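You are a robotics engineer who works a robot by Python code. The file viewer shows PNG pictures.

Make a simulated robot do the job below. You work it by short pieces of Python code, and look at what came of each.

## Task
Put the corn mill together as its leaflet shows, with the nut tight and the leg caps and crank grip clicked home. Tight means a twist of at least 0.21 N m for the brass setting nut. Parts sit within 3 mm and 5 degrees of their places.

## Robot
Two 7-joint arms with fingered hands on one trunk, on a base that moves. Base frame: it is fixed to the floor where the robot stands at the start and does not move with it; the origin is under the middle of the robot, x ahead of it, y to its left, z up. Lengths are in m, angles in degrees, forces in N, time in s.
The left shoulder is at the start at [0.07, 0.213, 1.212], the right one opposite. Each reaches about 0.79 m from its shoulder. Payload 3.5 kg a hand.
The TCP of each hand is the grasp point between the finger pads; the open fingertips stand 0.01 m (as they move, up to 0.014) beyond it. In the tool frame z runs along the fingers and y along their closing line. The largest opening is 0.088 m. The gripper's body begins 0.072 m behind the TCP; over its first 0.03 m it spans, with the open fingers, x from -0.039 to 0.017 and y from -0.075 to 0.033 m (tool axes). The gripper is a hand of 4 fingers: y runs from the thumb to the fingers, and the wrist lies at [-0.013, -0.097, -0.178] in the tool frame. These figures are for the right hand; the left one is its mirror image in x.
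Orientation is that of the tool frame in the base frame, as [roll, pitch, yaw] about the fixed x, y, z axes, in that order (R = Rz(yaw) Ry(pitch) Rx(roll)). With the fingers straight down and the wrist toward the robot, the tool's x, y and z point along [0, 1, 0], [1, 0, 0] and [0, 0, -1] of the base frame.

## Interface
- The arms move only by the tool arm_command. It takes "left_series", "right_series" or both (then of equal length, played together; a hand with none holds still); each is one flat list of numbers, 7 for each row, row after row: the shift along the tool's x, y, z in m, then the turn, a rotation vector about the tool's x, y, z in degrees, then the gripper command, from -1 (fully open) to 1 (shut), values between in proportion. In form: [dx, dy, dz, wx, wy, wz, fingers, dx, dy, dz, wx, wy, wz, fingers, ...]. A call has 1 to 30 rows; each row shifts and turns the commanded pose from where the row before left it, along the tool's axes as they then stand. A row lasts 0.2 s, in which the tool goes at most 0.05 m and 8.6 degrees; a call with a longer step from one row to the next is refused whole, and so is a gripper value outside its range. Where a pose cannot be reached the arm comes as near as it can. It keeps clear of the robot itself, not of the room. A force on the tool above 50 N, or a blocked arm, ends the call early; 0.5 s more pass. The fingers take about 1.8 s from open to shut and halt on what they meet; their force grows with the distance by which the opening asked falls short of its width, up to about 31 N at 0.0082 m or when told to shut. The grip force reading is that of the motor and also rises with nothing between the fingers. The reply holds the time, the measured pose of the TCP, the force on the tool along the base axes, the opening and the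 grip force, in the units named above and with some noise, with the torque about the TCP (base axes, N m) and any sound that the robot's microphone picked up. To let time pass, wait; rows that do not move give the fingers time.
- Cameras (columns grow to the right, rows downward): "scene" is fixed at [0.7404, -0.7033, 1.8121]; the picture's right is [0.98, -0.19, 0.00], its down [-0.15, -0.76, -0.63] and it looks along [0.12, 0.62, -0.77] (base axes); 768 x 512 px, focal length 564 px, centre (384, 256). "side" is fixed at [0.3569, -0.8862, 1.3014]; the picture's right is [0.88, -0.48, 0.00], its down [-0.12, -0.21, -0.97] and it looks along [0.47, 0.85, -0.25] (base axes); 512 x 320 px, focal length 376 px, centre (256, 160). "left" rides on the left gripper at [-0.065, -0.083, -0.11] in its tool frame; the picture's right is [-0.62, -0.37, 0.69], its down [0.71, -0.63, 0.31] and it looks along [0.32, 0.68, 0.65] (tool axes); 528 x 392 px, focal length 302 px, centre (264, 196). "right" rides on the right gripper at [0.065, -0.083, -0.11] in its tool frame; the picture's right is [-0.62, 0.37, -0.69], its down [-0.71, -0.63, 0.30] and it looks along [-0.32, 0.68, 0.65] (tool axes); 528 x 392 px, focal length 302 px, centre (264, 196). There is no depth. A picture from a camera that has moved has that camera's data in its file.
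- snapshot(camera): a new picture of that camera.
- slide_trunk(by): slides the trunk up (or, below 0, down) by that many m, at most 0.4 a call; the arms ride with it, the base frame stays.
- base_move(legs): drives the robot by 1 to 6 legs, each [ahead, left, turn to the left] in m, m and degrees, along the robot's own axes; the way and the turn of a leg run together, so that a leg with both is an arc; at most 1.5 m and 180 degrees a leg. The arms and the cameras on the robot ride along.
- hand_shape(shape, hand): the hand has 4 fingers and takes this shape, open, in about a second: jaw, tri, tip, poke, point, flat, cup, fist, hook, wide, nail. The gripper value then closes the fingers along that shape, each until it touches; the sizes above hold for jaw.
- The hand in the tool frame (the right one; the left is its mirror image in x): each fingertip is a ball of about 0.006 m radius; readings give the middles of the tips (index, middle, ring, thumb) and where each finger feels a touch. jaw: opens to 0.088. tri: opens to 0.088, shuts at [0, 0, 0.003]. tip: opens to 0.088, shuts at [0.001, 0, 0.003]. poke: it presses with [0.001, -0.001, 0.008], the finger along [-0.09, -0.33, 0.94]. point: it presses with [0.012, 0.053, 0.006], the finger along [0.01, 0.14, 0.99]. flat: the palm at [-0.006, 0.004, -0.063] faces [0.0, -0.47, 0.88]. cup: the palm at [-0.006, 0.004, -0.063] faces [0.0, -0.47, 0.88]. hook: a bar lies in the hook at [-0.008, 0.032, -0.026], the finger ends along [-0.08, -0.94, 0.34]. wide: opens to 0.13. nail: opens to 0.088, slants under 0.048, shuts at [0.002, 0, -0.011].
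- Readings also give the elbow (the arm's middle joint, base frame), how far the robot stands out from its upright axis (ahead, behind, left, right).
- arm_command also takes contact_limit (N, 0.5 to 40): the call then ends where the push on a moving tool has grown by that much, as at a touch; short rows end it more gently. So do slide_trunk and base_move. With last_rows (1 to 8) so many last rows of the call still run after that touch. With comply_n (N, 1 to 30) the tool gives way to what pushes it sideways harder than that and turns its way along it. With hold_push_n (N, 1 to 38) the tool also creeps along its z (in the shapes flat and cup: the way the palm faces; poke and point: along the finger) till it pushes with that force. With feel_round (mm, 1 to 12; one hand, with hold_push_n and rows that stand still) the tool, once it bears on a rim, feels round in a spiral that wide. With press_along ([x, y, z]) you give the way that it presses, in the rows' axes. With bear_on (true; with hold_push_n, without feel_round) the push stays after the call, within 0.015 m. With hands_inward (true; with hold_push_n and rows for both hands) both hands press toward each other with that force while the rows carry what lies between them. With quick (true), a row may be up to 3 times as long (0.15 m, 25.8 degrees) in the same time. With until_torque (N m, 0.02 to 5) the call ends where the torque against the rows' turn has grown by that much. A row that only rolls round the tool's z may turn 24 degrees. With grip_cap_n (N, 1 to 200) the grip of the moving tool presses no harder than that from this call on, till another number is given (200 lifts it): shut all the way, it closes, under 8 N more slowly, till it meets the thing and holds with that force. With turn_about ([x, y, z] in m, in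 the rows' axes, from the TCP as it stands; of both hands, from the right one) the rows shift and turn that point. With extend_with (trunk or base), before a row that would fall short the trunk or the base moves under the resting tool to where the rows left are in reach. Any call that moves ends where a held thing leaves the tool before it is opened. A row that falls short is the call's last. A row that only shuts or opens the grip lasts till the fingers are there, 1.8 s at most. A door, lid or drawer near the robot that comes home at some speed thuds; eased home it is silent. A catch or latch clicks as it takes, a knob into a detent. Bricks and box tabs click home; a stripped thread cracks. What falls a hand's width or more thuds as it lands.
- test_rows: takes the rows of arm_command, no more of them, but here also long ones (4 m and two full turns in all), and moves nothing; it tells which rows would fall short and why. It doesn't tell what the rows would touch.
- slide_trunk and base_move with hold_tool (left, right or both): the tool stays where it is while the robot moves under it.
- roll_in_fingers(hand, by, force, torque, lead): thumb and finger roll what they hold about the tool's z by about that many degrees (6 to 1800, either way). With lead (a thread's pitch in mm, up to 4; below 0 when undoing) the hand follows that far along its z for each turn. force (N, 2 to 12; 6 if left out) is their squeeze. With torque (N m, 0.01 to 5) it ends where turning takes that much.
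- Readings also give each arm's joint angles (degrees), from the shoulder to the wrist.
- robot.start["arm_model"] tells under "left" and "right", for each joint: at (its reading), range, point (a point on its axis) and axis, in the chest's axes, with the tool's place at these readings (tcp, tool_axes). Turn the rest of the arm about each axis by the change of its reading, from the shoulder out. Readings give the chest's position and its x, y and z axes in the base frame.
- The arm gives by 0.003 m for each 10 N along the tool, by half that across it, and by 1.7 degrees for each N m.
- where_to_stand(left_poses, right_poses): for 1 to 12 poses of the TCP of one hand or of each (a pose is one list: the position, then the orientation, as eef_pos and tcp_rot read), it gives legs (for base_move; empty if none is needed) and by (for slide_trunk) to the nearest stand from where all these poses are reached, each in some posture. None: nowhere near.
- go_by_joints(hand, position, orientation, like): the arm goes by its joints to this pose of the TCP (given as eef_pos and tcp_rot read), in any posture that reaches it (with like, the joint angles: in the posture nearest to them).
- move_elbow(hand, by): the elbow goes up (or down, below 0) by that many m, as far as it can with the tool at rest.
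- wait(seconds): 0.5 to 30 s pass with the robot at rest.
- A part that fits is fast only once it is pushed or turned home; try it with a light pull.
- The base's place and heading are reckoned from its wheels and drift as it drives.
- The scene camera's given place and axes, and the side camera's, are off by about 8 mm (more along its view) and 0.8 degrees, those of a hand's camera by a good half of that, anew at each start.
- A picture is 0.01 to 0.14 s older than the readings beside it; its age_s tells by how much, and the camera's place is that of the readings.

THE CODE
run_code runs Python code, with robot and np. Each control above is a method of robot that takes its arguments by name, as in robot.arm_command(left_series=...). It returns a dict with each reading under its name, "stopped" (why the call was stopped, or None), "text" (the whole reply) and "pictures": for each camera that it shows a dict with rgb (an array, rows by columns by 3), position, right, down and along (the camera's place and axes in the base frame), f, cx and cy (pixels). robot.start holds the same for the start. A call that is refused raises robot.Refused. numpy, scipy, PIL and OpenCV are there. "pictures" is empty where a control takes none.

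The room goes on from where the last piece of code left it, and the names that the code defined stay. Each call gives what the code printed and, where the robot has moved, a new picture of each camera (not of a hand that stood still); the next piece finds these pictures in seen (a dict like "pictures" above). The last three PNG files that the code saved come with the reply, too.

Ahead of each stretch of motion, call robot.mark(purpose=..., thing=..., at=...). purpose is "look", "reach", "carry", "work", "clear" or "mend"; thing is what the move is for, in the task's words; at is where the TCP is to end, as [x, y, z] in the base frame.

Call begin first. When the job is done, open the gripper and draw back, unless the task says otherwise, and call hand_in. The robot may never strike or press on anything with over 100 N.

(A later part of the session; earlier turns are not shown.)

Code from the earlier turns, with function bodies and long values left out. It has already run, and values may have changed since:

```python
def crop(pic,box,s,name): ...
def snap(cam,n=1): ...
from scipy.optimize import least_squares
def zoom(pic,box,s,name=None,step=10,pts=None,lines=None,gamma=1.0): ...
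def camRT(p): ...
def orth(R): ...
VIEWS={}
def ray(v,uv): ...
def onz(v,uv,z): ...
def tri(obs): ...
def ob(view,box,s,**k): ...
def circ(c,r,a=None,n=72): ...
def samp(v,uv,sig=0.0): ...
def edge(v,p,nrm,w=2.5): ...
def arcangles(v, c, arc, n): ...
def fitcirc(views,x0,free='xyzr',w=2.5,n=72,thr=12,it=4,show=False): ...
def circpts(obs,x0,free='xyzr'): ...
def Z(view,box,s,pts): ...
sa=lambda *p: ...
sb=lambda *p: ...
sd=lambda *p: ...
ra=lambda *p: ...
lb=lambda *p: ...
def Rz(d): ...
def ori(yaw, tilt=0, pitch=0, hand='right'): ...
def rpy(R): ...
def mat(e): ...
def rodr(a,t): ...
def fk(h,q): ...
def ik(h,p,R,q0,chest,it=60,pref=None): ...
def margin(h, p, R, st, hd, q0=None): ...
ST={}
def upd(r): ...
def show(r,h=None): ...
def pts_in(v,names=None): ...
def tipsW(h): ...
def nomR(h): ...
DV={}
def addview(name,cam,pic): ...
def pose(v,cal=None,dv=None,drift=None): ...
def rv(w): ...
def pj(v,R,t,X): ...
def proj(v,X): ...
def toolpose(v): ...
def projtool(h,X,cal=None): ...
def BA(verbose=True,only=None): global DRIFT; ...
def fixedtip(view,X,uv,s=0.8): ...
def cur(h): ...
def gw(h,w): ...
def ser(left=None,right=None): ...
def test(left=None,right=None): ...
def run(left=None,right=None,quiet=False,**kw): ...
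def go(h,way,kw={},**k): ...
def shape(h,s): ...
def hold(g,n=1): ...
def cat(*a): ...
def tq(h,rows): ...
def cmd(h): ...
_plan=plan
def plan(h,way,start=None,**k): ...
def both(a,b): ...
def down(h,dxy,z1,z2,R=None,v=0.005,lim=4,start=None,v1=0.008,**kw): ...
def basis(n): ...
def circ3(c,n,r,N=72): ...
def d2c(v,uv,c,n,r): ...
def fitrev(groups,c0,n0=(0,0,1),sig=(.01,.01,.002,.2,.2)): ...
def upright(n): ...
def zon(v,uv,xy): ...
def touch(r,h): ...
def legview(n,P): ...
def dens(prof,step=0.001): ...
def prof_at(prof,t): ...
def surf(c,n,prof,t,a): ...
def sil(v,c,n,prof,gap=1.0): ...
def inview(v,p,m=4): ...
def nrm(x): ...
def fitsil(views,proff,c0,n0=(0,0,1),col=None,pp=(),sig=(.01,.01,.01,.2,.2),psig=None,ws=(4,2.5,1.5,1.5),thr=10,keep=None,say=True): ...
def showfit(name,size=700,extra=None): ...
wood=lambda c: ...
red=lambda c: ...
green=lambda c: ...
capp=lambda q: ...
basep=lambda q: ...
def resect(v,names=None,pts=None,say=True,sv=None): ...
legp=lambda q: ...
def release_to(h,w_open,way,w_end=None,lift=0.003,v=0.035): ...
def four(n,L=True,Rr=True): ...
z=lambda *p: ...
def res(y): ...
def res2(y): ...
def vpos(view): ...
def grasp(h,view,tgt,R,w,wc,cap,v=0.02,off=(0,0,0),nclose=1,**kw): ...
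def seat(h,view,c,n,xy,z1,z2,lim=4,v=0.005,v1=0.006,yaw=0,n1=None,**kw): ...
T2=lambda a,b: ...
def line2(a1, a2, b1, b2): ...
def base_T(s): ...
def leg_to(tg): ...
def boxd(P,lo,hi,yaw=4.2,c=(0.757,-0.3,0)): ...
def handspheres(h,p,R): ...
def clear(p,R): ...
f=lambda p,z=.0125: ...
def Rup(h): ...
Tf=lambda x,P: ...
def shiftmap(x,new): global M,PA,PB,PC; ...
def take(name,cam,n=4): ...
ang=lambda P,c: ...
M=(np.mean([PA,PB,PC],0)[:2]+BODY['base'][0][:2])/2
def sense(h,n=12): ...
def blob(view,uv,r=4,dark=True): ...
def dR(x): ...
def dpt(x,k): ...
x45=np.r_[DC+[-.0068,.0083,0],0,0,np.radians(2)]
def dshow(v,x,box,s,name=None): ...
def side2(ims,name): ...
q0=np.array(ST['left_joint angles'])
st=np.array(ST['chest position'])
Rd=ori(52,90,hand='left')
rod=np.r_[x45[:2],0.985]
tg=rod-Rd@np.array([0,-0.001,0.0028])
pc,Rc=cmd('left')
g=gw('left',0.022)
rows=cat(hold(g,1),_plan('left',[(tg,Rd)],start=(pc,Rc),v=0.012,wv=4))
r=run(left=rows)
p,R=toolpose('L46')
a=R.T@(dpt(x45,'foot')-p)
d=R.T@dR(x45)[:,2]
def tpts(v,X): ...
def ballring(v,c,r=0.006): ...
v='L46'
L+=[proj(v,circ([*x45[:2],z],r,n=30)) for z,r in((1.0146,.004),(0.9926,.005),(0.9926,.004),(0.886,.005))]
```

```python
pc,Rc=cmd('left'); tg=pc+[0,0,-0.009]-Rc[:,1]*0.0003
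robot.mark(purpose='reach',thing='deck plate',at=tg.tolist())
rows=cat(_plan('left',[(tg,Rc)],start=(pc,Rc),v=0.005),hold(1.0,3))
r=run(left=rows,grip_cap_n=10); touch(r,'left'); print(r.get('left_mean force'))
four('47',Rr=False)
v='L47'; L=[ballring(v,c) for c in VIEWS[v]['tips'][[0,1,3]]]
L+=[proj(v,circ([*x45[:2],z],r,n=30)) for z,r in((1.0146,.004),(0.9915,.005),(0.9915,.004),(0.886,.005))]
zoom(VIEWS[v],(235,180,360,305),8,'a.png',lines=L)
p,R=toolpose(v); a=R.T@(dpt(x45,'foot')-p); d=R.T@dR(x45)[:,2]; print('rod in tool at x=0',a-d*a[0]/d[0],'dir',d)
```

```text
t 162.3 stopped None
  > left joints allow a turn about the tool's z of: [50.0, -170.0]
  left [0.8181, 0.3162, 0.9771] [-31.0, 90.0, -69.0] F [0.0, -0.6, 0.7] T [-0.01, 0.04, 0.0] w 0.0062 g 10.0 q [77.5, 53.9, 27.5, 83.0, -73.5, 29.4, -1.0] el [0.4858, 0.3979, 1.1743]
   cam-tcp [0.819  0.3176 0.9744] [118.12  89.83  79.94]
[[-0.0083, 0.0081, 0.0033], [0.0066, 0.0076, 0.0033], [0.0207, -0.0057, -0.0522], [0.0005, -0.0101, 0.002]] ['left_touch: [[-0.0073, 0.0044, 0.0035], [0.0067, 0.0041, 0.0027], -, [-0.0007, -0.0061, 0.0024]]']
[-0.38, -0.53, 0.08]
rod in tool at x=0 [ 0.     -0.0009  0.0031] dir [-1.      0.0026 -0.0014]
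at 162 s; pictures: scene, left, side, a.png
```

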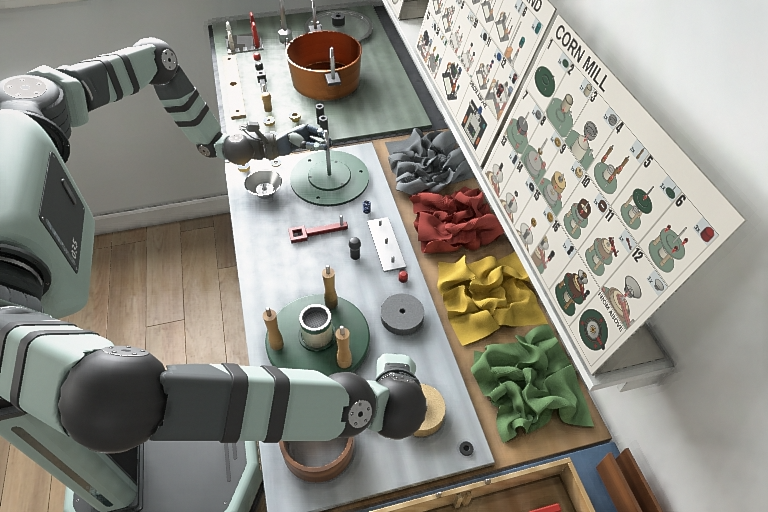

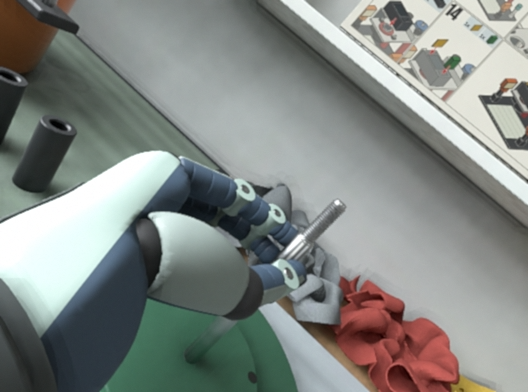

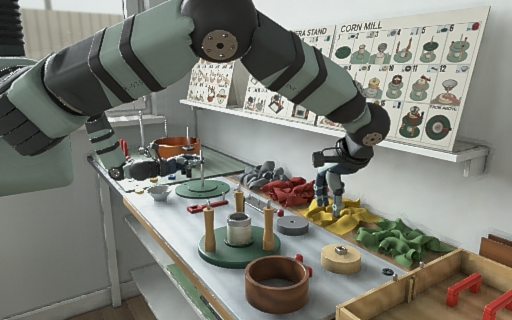

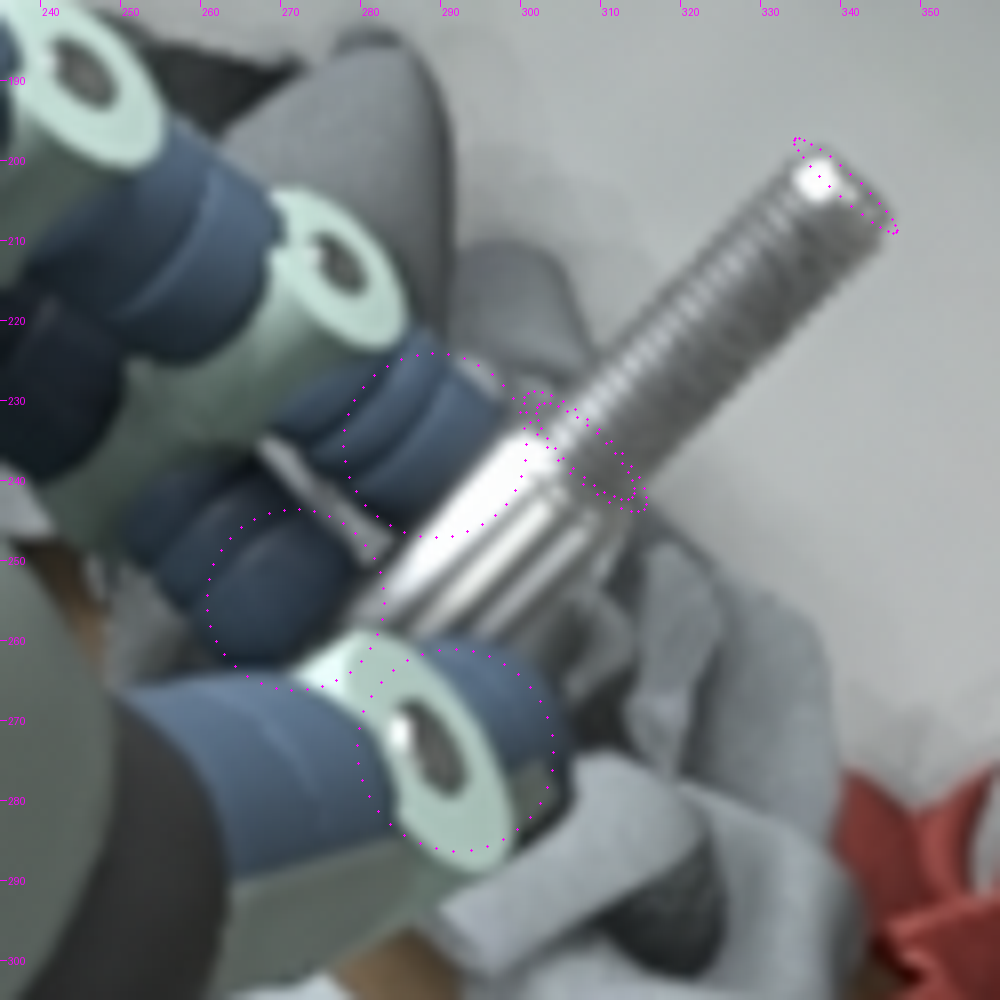

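```python
pc,Rc=cmd('left'); tg=pc+[0,0,0.010]
robot.mark(purpose='carry',thing='deck plate',at=tg.tolist())
rows=cat(hold(1.0,2),_plan('left',[(tg,Rc)],start=(pc,Rc),v=0.003),hold(1.0,3))
r=run(left=rows,grip_cap_n=22); touch(r,'left'); print(r.get('left_mean force'))
four('48',Rr=False)
side2([zoom(VIEWS[v],(170,180,370,392),3.8) for v in('L47','L48')],'a.png')
side2([zoom(VIEWS[v],(165,140,245,205),9) for v in('sd47','sd48')],'b.png')
```

```text
t 164.9 stopped None
  > left joints allow a turn about the tool's z of: [50.0, -180.0]
  left [0.8194, 0.3206, 0.9868] [22.4, 89.6, -15.4] F [-2.9, 3.3, -0.2] T [0.04, 0.01, -0.05] w 0.004 g 20.8 q [79.9, 55.3, 26.8, 85.4, -73.0, 29.0, -1.8] el [0.4804, 0.4022, 1.1855]
   cam-tcp [0.8199 0.3212 0.9863] [ 15.14  89.5  -22.79]
[[-0.0066, 0.0018, 0.001], [0.0109, 0.0051, 0.0021], [0.0203, -0.0029, -0.0548], [0.0007, -0.0018, -0.0005]] ['left_touch: [-, [0.0156, 0.0026, 0.0085], -, -]']
[-0.47, 0.52, -7.75]
at 165 s; pictures: scene, left, side, a.png, b.png
```

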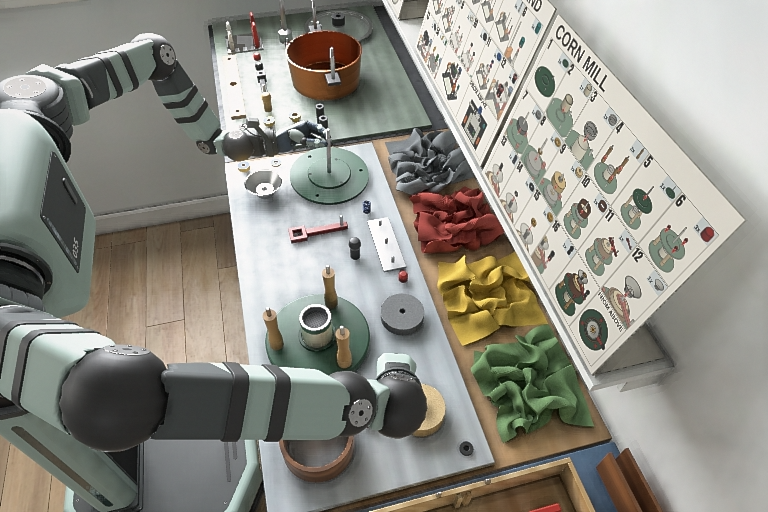

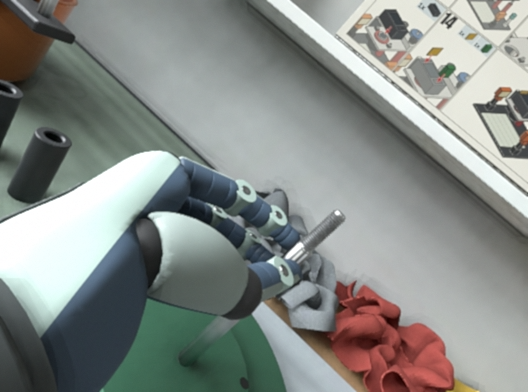

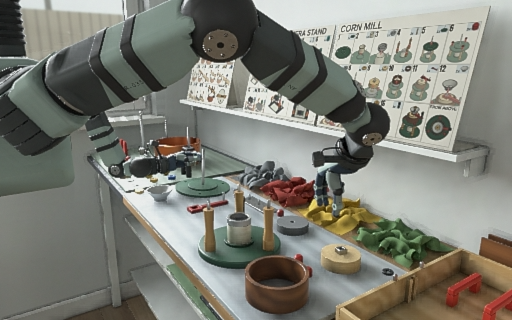

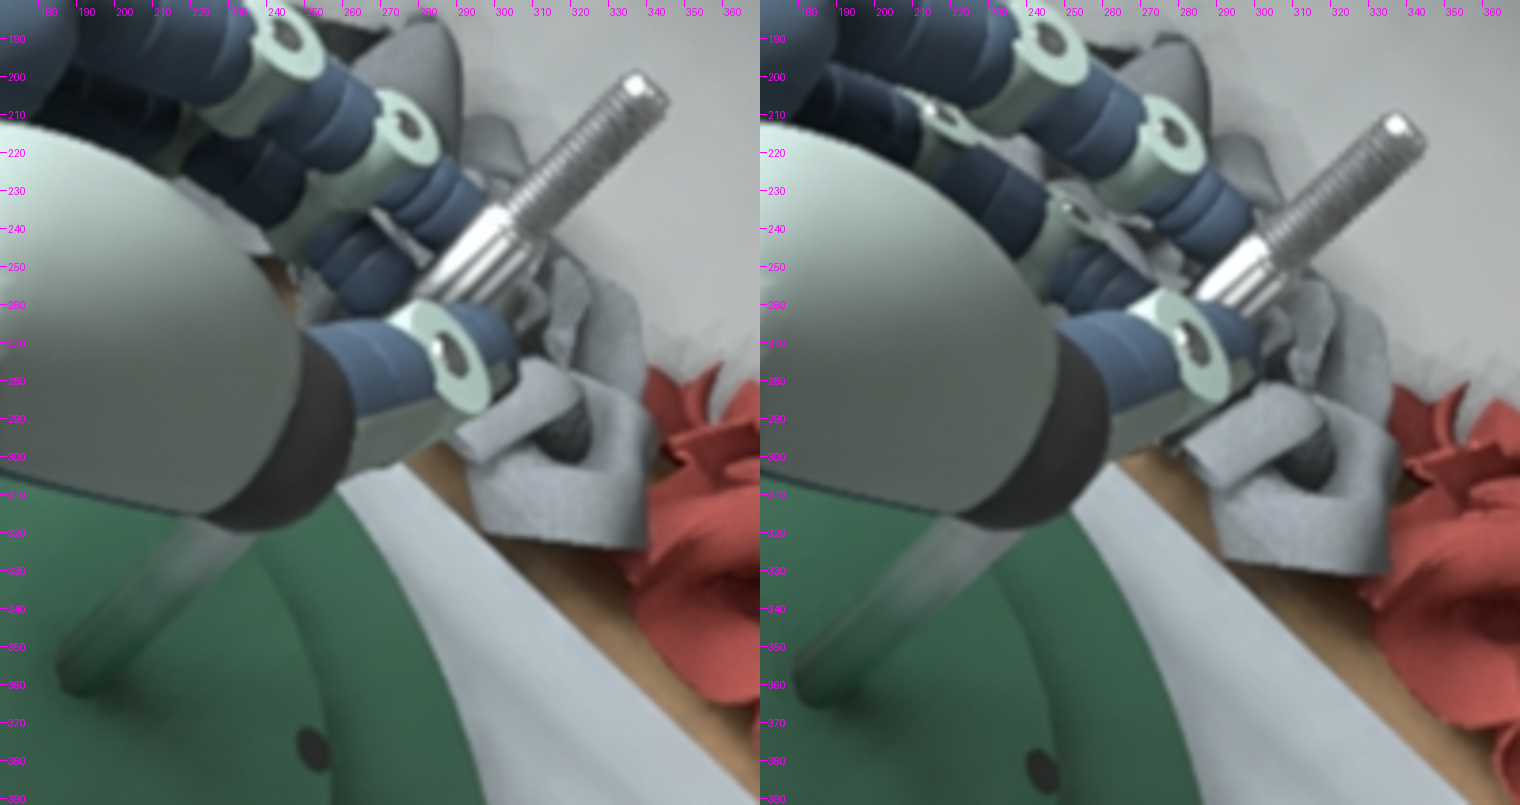

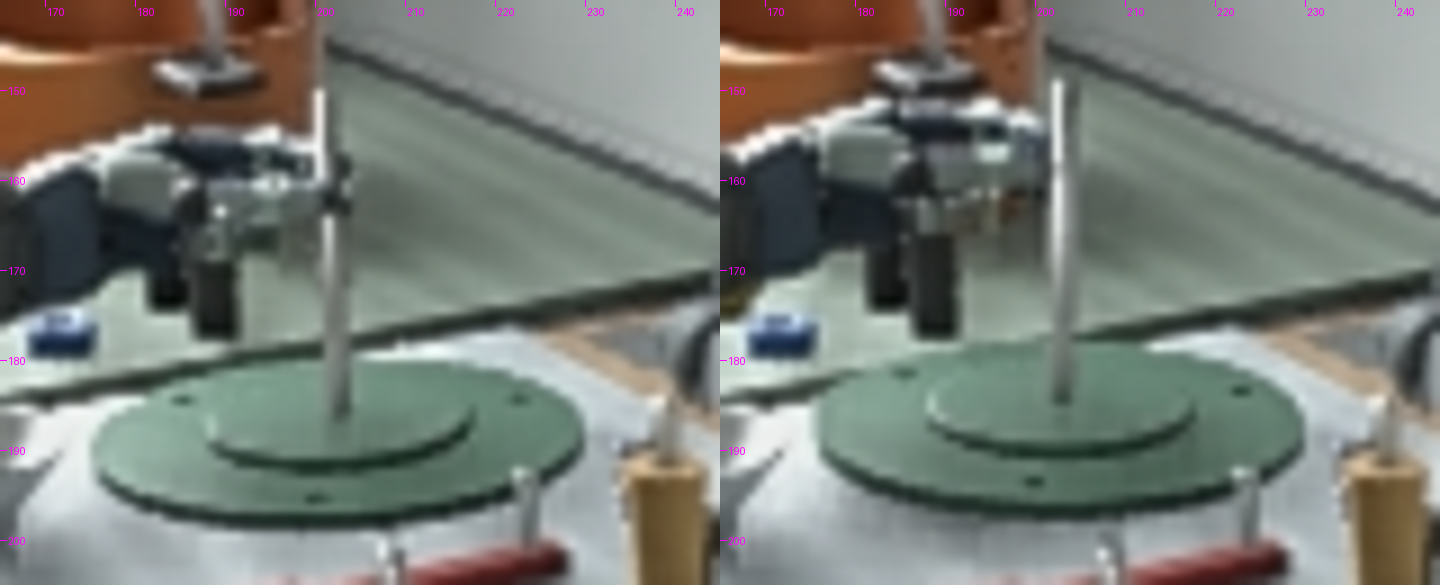

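```python
print(tq('left',[[0,0,0,0,0,0,-1]])[0],tq('left',[[0,0,0,0,0,0,1]])[0])
pc,Rc=cmd('left'); a=pc-Rc[:,2]*0.012; b=pc-Rc[:,2]*0.024+[0,0,-0.006]
robot.mark(purpose='mend',thing='deck plate',at=b.tolist())
rows=cat(_plan('left',[(a,Rc)],start=(pc,Rc),v=0.002,ease=False),_plan('left',[(b,Rc)],start=(a,Rc),v=0.006,ease=False))
r=run(left=rows); touch(r,'left')
four('49',Rr=False)
side2([dshow('L49',x45,(110,170,400,392),3.2),dshow('sc49',x45,(285,120,380,215),7)],'a.png')
```

```text
[[0.821 0.318 0.993]
 [0.824 0.32  0.975]
 [0.774 0.349 0.965]
 [0.817 0.316 0.986]] [[0.821 0.318 0.993]
 [0.824 0.32  0.975]
 [0.774 0.349 0.965]
 [0.817 0.316 0.986]]
t 165.5 stopped stopped in row 1 (left hand): the held thing left the tool; the commanded pose is now the measured one
  > left joints allow a turn about the tool's z of: [50.0, -180.0]
  > stopped in row 1 (left hand): the held thing left the tool; the commanded pose is now the measured one
  left [0.8179, 0.3201, 0.989] [8.6, 89.6, -29.3] F [-1.9, 2.1, -0.4] T [0.01, -0.02, 0.0] w 0.0001 g 7.6 q [80.3, 55.4, 26.7, 85.6, -72.7, 28.8, -1.7] el [0.482, 0.4006, 1.186]
   cam-tcp [0.8177 0.3198 0.9878] [  9.53  89.6  -28.59]
[[-0.0076, 0.0069, 0.0037], [0.0081, -0.0027, 0.0007], [0.0205, -0.0065, -0.0477], [-0.0023, 0.0015, 0.0007]] []
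at 166 s; pictures: scene, left, side, a.png
```

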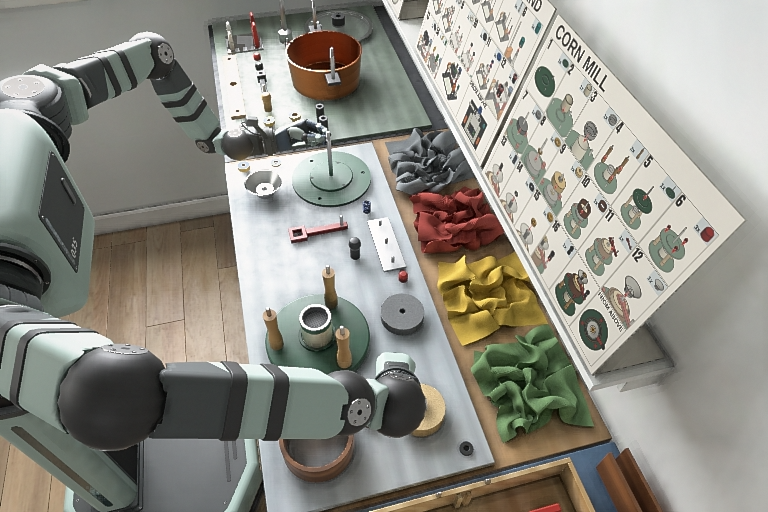

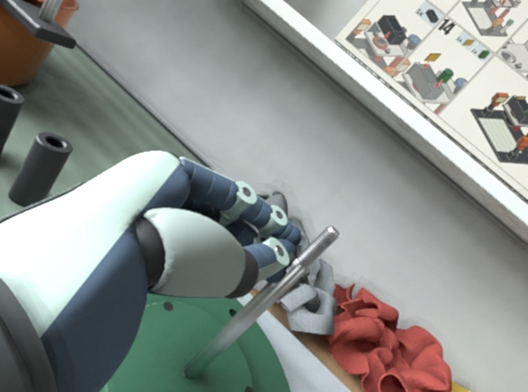

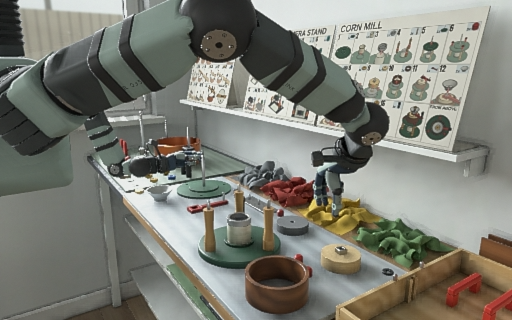

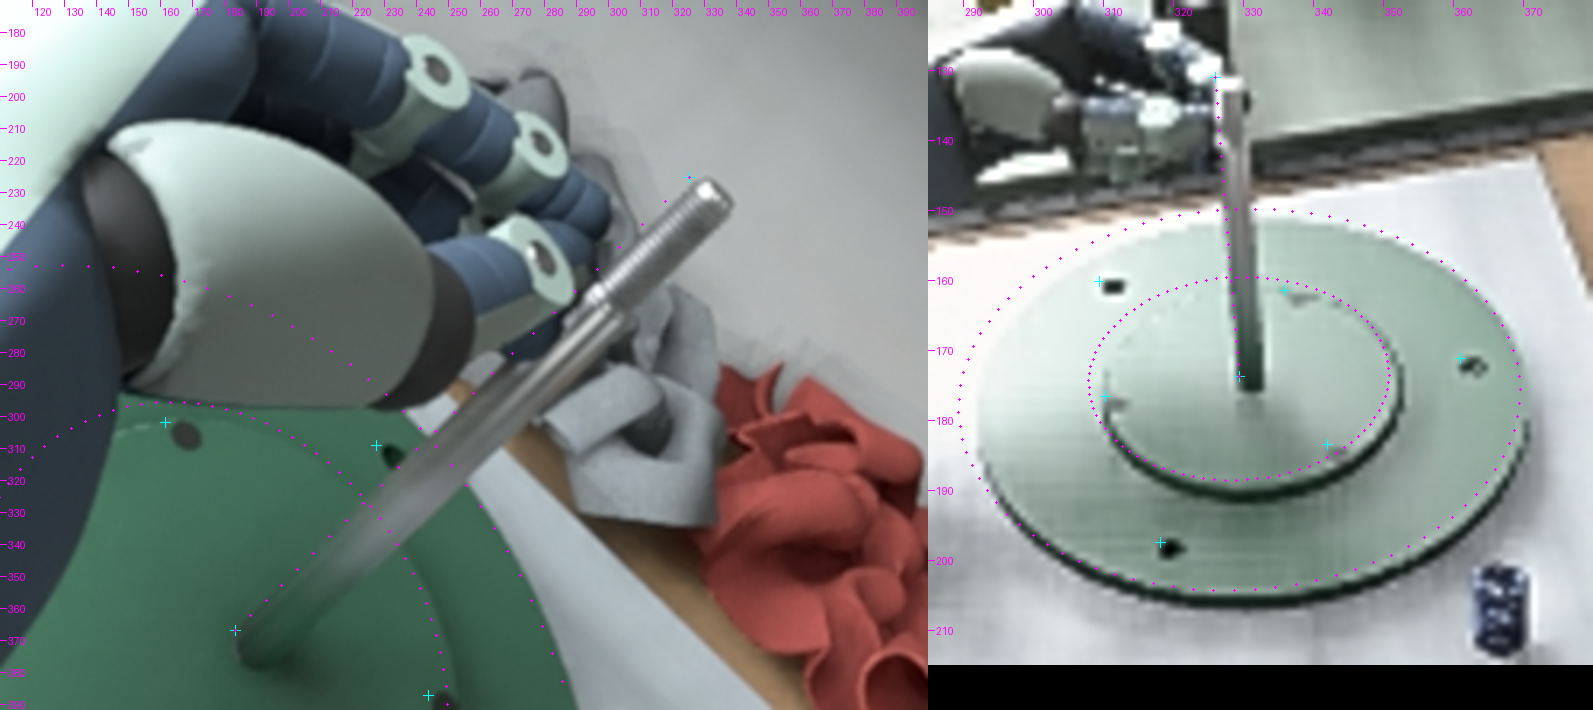

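```python
pc,Rc=cmd('left'); Rd=ori(52,90,hand='left'); b=pc-Rd[:,2]*0.022; b[2]=0.974
robot.mark(purpose='mend',thing='deck plate',at=b.tolist())
rows=_plan('left',[(pc-Rd[:,2]*0.008,Rd),(b,Rd)],start=(pc,Rc),v=0.006,g=gw('left',0.03),gspan=(0.3,1))
r=run(left=rows); touch(r,'left')
r=shape('left','hook'); print(r['text'])
four('50',Rr=False)
v='L50'; zoom(VIEWS[v],(0,0,528,392),2.6,'a.png',step=20,lines=[ballring(v,c) for c in VIEWS[v]['tips']])
side2([dshow('sd50',x45,(110,125,245,205),6),dshow('sc50',x45,(215,100,380,215),5)],'b.png')
```

```text
t 167.6 stopped None
  > left joints allow a turn about the tool's z of: [50.0, -170.0]
  left [0.8015, 0.3304, 0.9751] [-117.9, 89.7, -155.9] F [0.5, 0.0, -0.4] T [-0.01, 0.03, -0.05] w 0.029 g 0.1 q [75.2, 56.9, 29.0, 83.3, -74.4, 26.4, -1.8] el [0.4702, 0.4051, 1.1774]
   cam-tcp [0.8024 0.3309 0.9722] [-150.     89.78  171.85]
[[-0.0082, 0.0207, 0.0026], [0.0071, 0.0213, 0.0033], [0.021, -0.0054, -0.046], [-0.0005, -0.0205, 0.0016]] []
left hook 0.0402 [[-0.0072, 0.0289, -0.0125], [0.0085, 0.0338, -0.0066], [0.0238, 0.0285, -0.0122], [-0.0412, 0.0413, -0.0346]]
t: 169.2
left_eef_pos: [0.8015, 0.3305, 0.9752]
left_tcp_rot: [-117.9, 89.7, -155.9]
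left_wrist_force: [-0.6, -0.1, 0.2]
left_wrist_torque: [0.04, 0.02, 0.0]
left_width: 0.0402
left_finger_force: 0.1
left_shape: hook
left_fingertips: [[-0.0072, 0.0289, -0.0125], [0.0085, 0.0338, -0.0066], [0.0238, 0.0285, -0.0122], [-0.0412, 0.0413, -0.0346]]
left_joint angles: [75.2, 56.9, 29.0, 83.3, -74.4, 26.4, -1.8]
left_elbow: [0.4702, 0.4051, 1.1774]
right_eef_pos: [0.8271, -0.3478, 1.0305]
right_tcp_rot: [179.8, 0.2, 164.8]
right_wrist_force: [0.0, -0.3, 0.1]
right_wrist_torque: [0.02, 0.0, 0.02]
right_width: 0.0447
right_finger_force: 0.1
right_shape: tri
right_fingertips: [[0.0076, 0.0286, 0.0031], [-0.0067, 0.0284, 0.0035], [-0.021, -0.006, -0.0459], [-0.0002, -0.0286, 0.0031]]
right_joint angles: [125.9, 42.9, 17.6, 76.3, 2.9, -51.9, -99.1]
right_elbow: [0.5509, -0.452, 1.35]
trunk travel left (down, up): [-0.805, 0.035]
robot x, y, heading: [0.2634, -0.0607, 3.1]
stands out: [0.591, 0.265, 0.524, 0.479]
chest position: [0.2655, -0.0573, 1.2452]
chest axes: [[0.9987, 0.0515, -0.0032], [-0.0515, 0.9987, -0.0002], [0.0031, 0.0004, 1.0]]
at 169 s; pictures: scene, left, side, a.png, b.png
```

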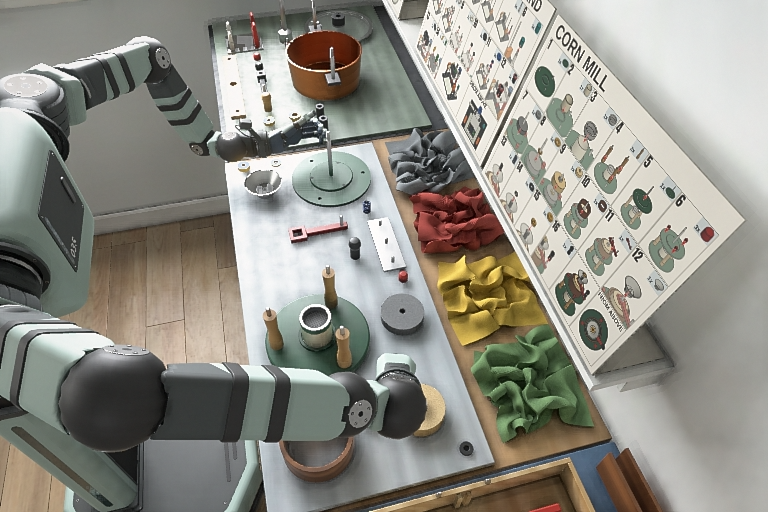

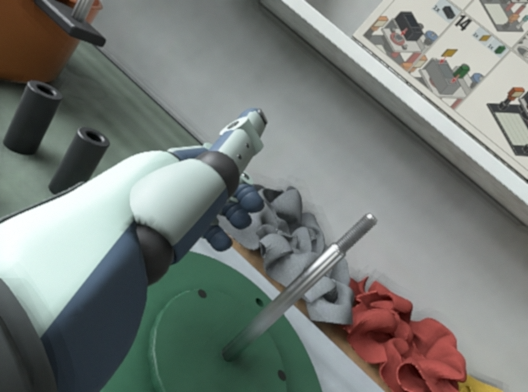

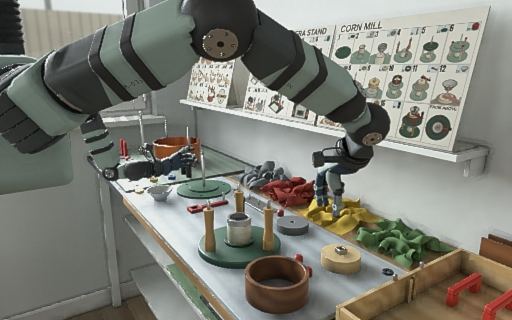

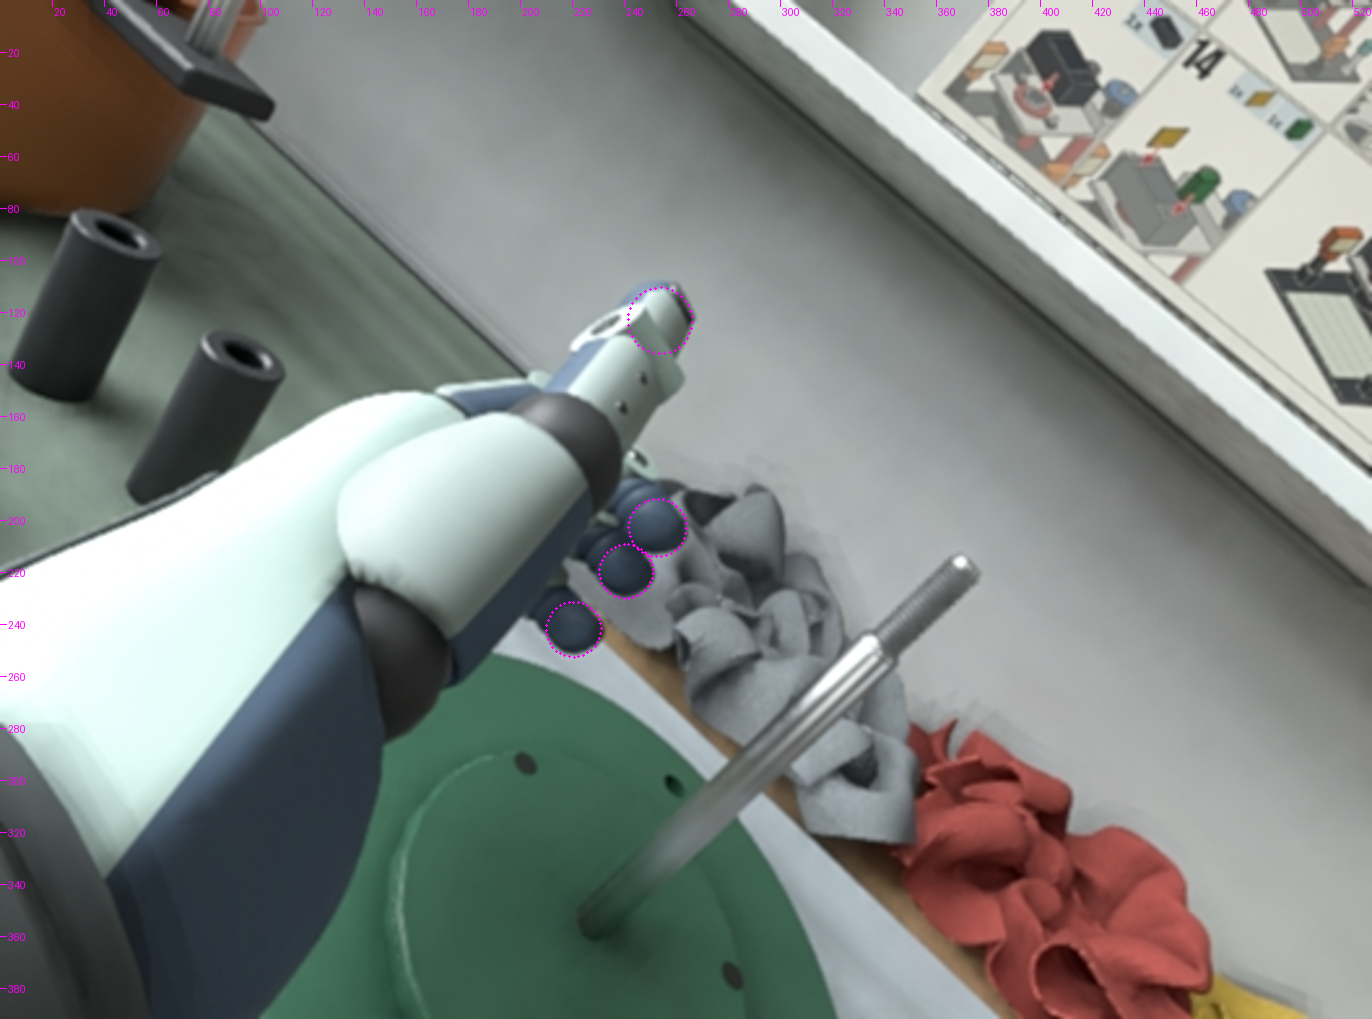

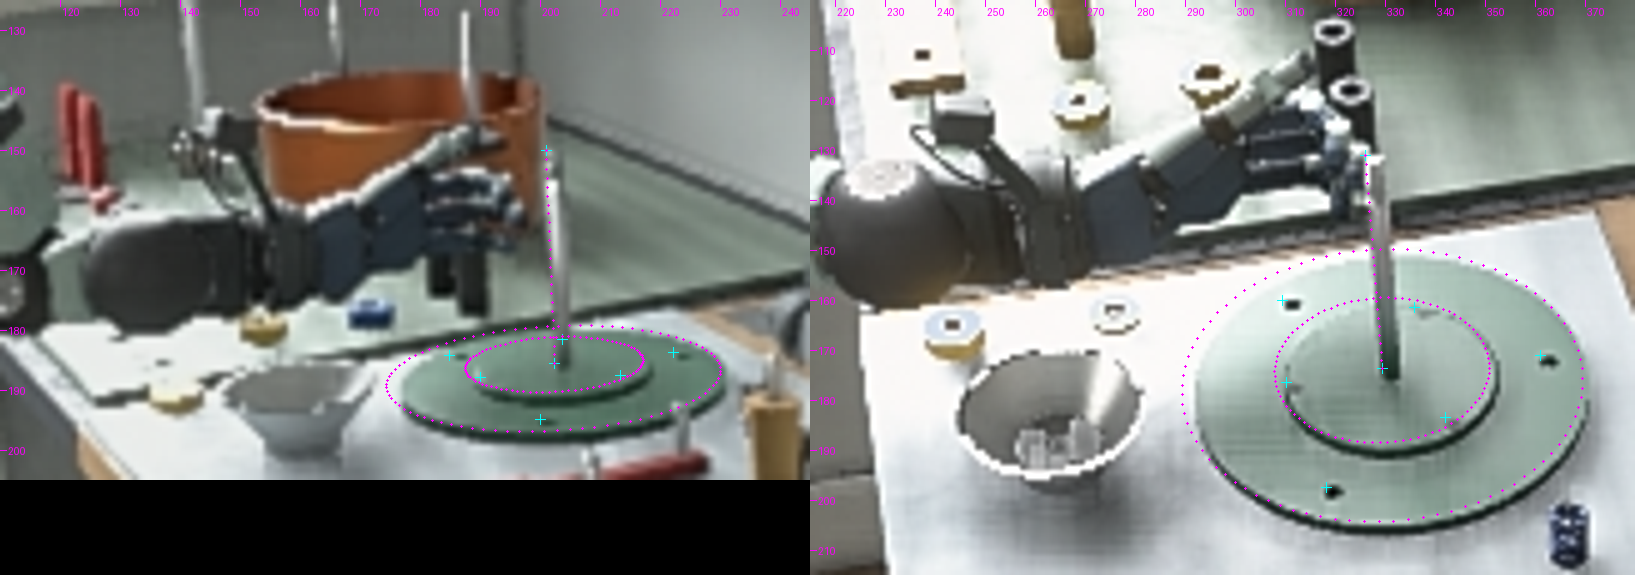

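```python
def ontool(v,uv,x):
    p,R=toolpose(v); t,d=ray(v,uv); t=R.T@(t-p-DV.get(v,np.zeros(6))[:3]); d=R.T@d; return t+d*(x-t[0])/d[0]
side2([zoom(VIEWS['L46'],(120,130,330,330),4),zoom(VIEWS['L50'],(110,90,290,290),4)],'a.png')
for x in(-.012,-.015):
    print(x,[np.round(ontool('L46',uv,x)*1e3,1).tolist() for uv in((238,181),(270,203),(178,160))])
print(onz('sc50',blob('sc50',(311.5,161),3),.879),onz('sc50',blob('sc50',(362.5,172),3),.879),onz('sc50',blob('sc50',(319.5,198.3),3),.879))
side2([zoom(VIEWS['sd50'],(150,135,210,180),13,step=5),zoom(VIEWS['sc50'],(275,100,335,155),12,step=5)],'b.png')
```

```text
-0.012 [[-12.0, 36.5, -23.9], [-12.0, 27.4, -4.2], [-12.0, 30.5, -61.1]]
-0.015 [[-15.0, 29.8, -29.0], [-15.0, 21.2, -10.4], [-15.0, 24.1, -64.2]]
[0.784  0.3775 0.879 ] [0.903  0.3128 0.879 ] [0.787  0.2419 0.879 ]
at 169 s; pictures: a.png, b.png
```

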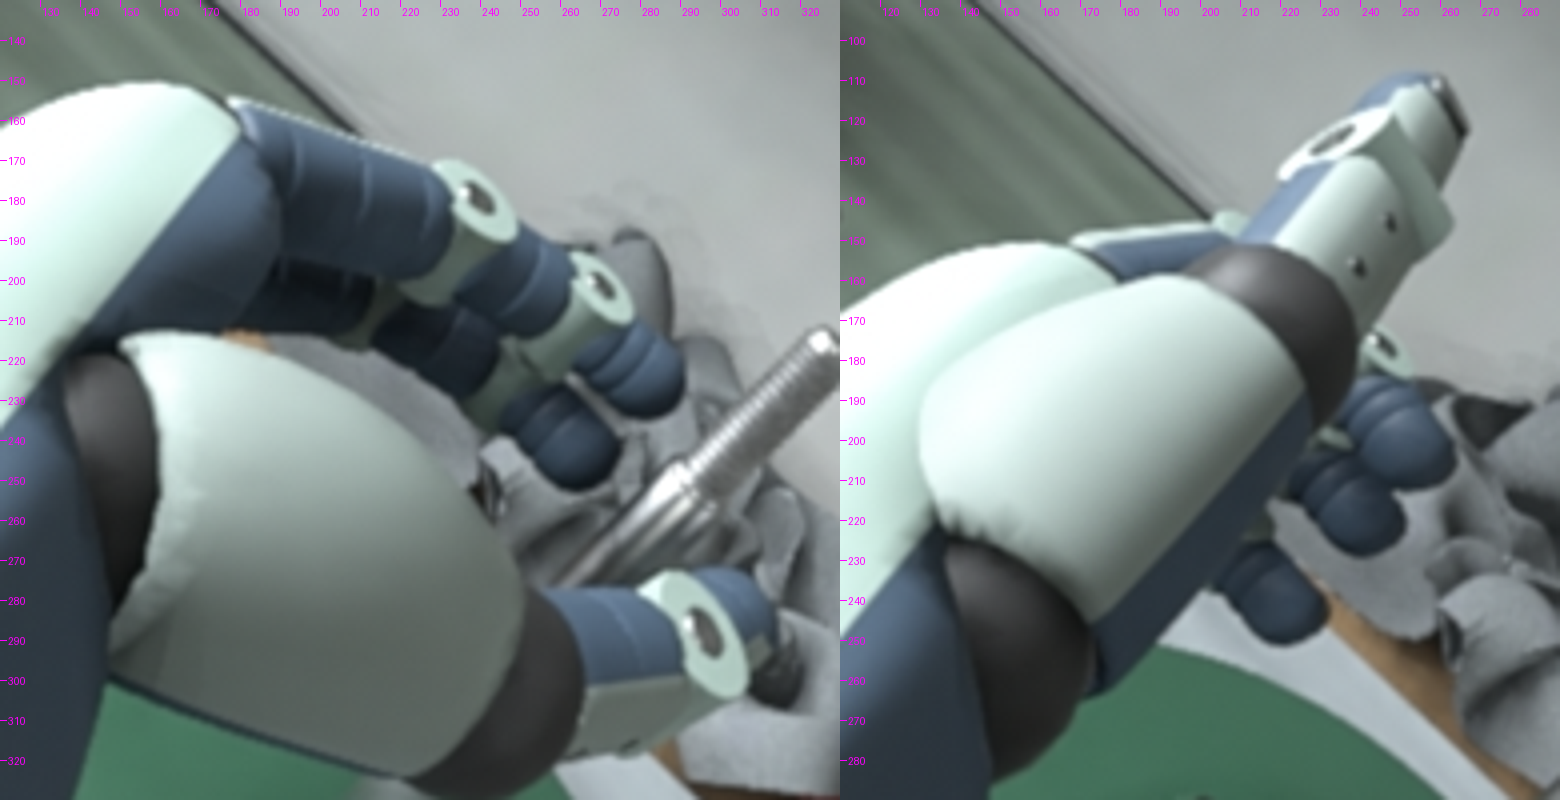

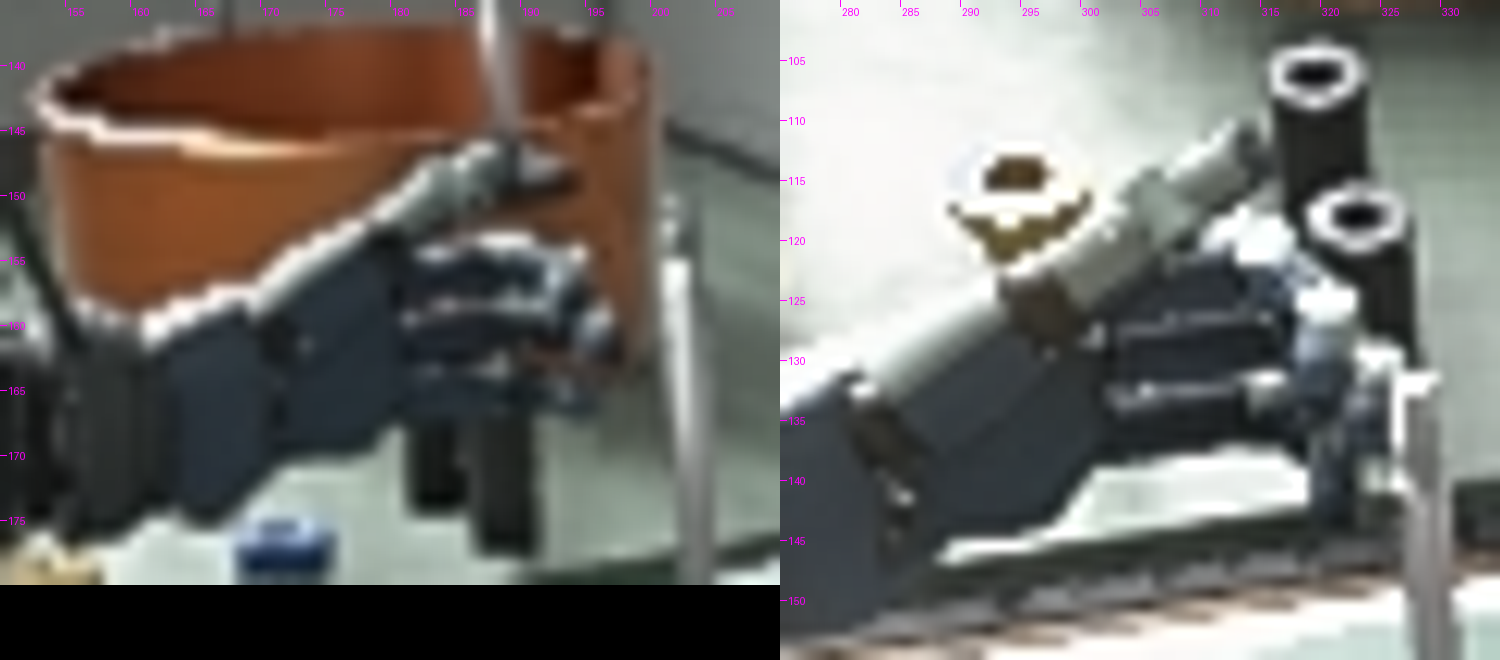

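```python
p,R=toolpose('L50'); p=np.array([0.8018,0.3306,0.9742])
for nm,obs in (('mcp',[('L50',(214,171)),('sc50',(296.7,126.3))]),('base',[('L50',(150,252)),('sc50',(283.5,138.5))]),('tip',[('L50',(253,123)),('sc50',(313.5,112.5))])):
    X=tri(obs); print(nm,np.round(R.T@(X-p)*1e3,1),[np.round(proj(v,X)-uv,1) for v,uv in obs],proj('sd50',X),np.linalg.norm(X-pose('L50')[1]))
def deckfit(obs,x0,free=(0,1,5),say=True,prior=None):
    x=np.array(x0,float); fr=list(free)
    def res(y):
        z=x.copy(); z[fr]=y
        r=np.concatenate([(proj(v,dpt(z,k))-np.array(uv))/(0.15 if VIEWS[v]['cam'] in('scene','side') else 0.6) for v,k,uv in obs])
        return r if prior is None else np.r_[r,(z-x0)/prior]
    s=least_squares(res,x[fr],x_scale=.001); x[fr]=s.x
    if say: print('deck',x[:3],'lean',np.round(np.degrees(x[3:5]),2),'yaw',round(np.degrees(x[5]),2),[(v,k,np.round(proj(v,dpt(x,k))-uv,1).tolist()) for v,k,uv in obs])
    return x
obs=[('sc50','h1',blob('sc50',(311.5,161),3)),('sc50','h2',blob('sc50',(362.5,172),3)),('sc50','h3',blob('sc50',(319.5,198.3),3))]
obs+=[('L50','s2',blob('L50',(202,293.5),7)),('L50','s1',blob('L50',(281.5,375),7)),('L50','h2',blob('L50',(259,301.5),6))]
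x50=deckfit(obs,x45)
a=R.T@(dpt(x50,'foot')-p); print(a)
dshow('L50',x50,(140,200,400,392),5,'a.png')
```

```text
mcp [-22.5   4.5 -58.8] [array([-0.4,  5.1]), array([-0. , -0.8])] [178.6228 154.0813] 0.11186224774789376
base [ -2.8 -24.8 -77.4] [array([-3.5, 13.6]), array([ 0.5, -1.6])] [170.8237 161.3908] 0.09226190481468226
tip [-40.1  43.5 -34.9] [array([ 0.1, -2.8]), array([0.1, 0.6])] [188.4685 147.0204] 0.15150583917176266
deck [0.8241 0.3107 0.879 ] lean [0. 0.] yaw 1.37 [('sc50', 'h1', [-0.3, 0.0]), ('sc50', 'h2', [-0.2, 0.1]), ('sc50', 'h3', [-0.2, -0.0]), ('L50', 's2', [1.4, -1.3]), ('L50', 's1', [1.5, -1.8]), ('L50', 'h2', [1.3, -0.5])]
[ 0.0881 -0.0017  0.0301]
at 169 s; pictures: a.png
```

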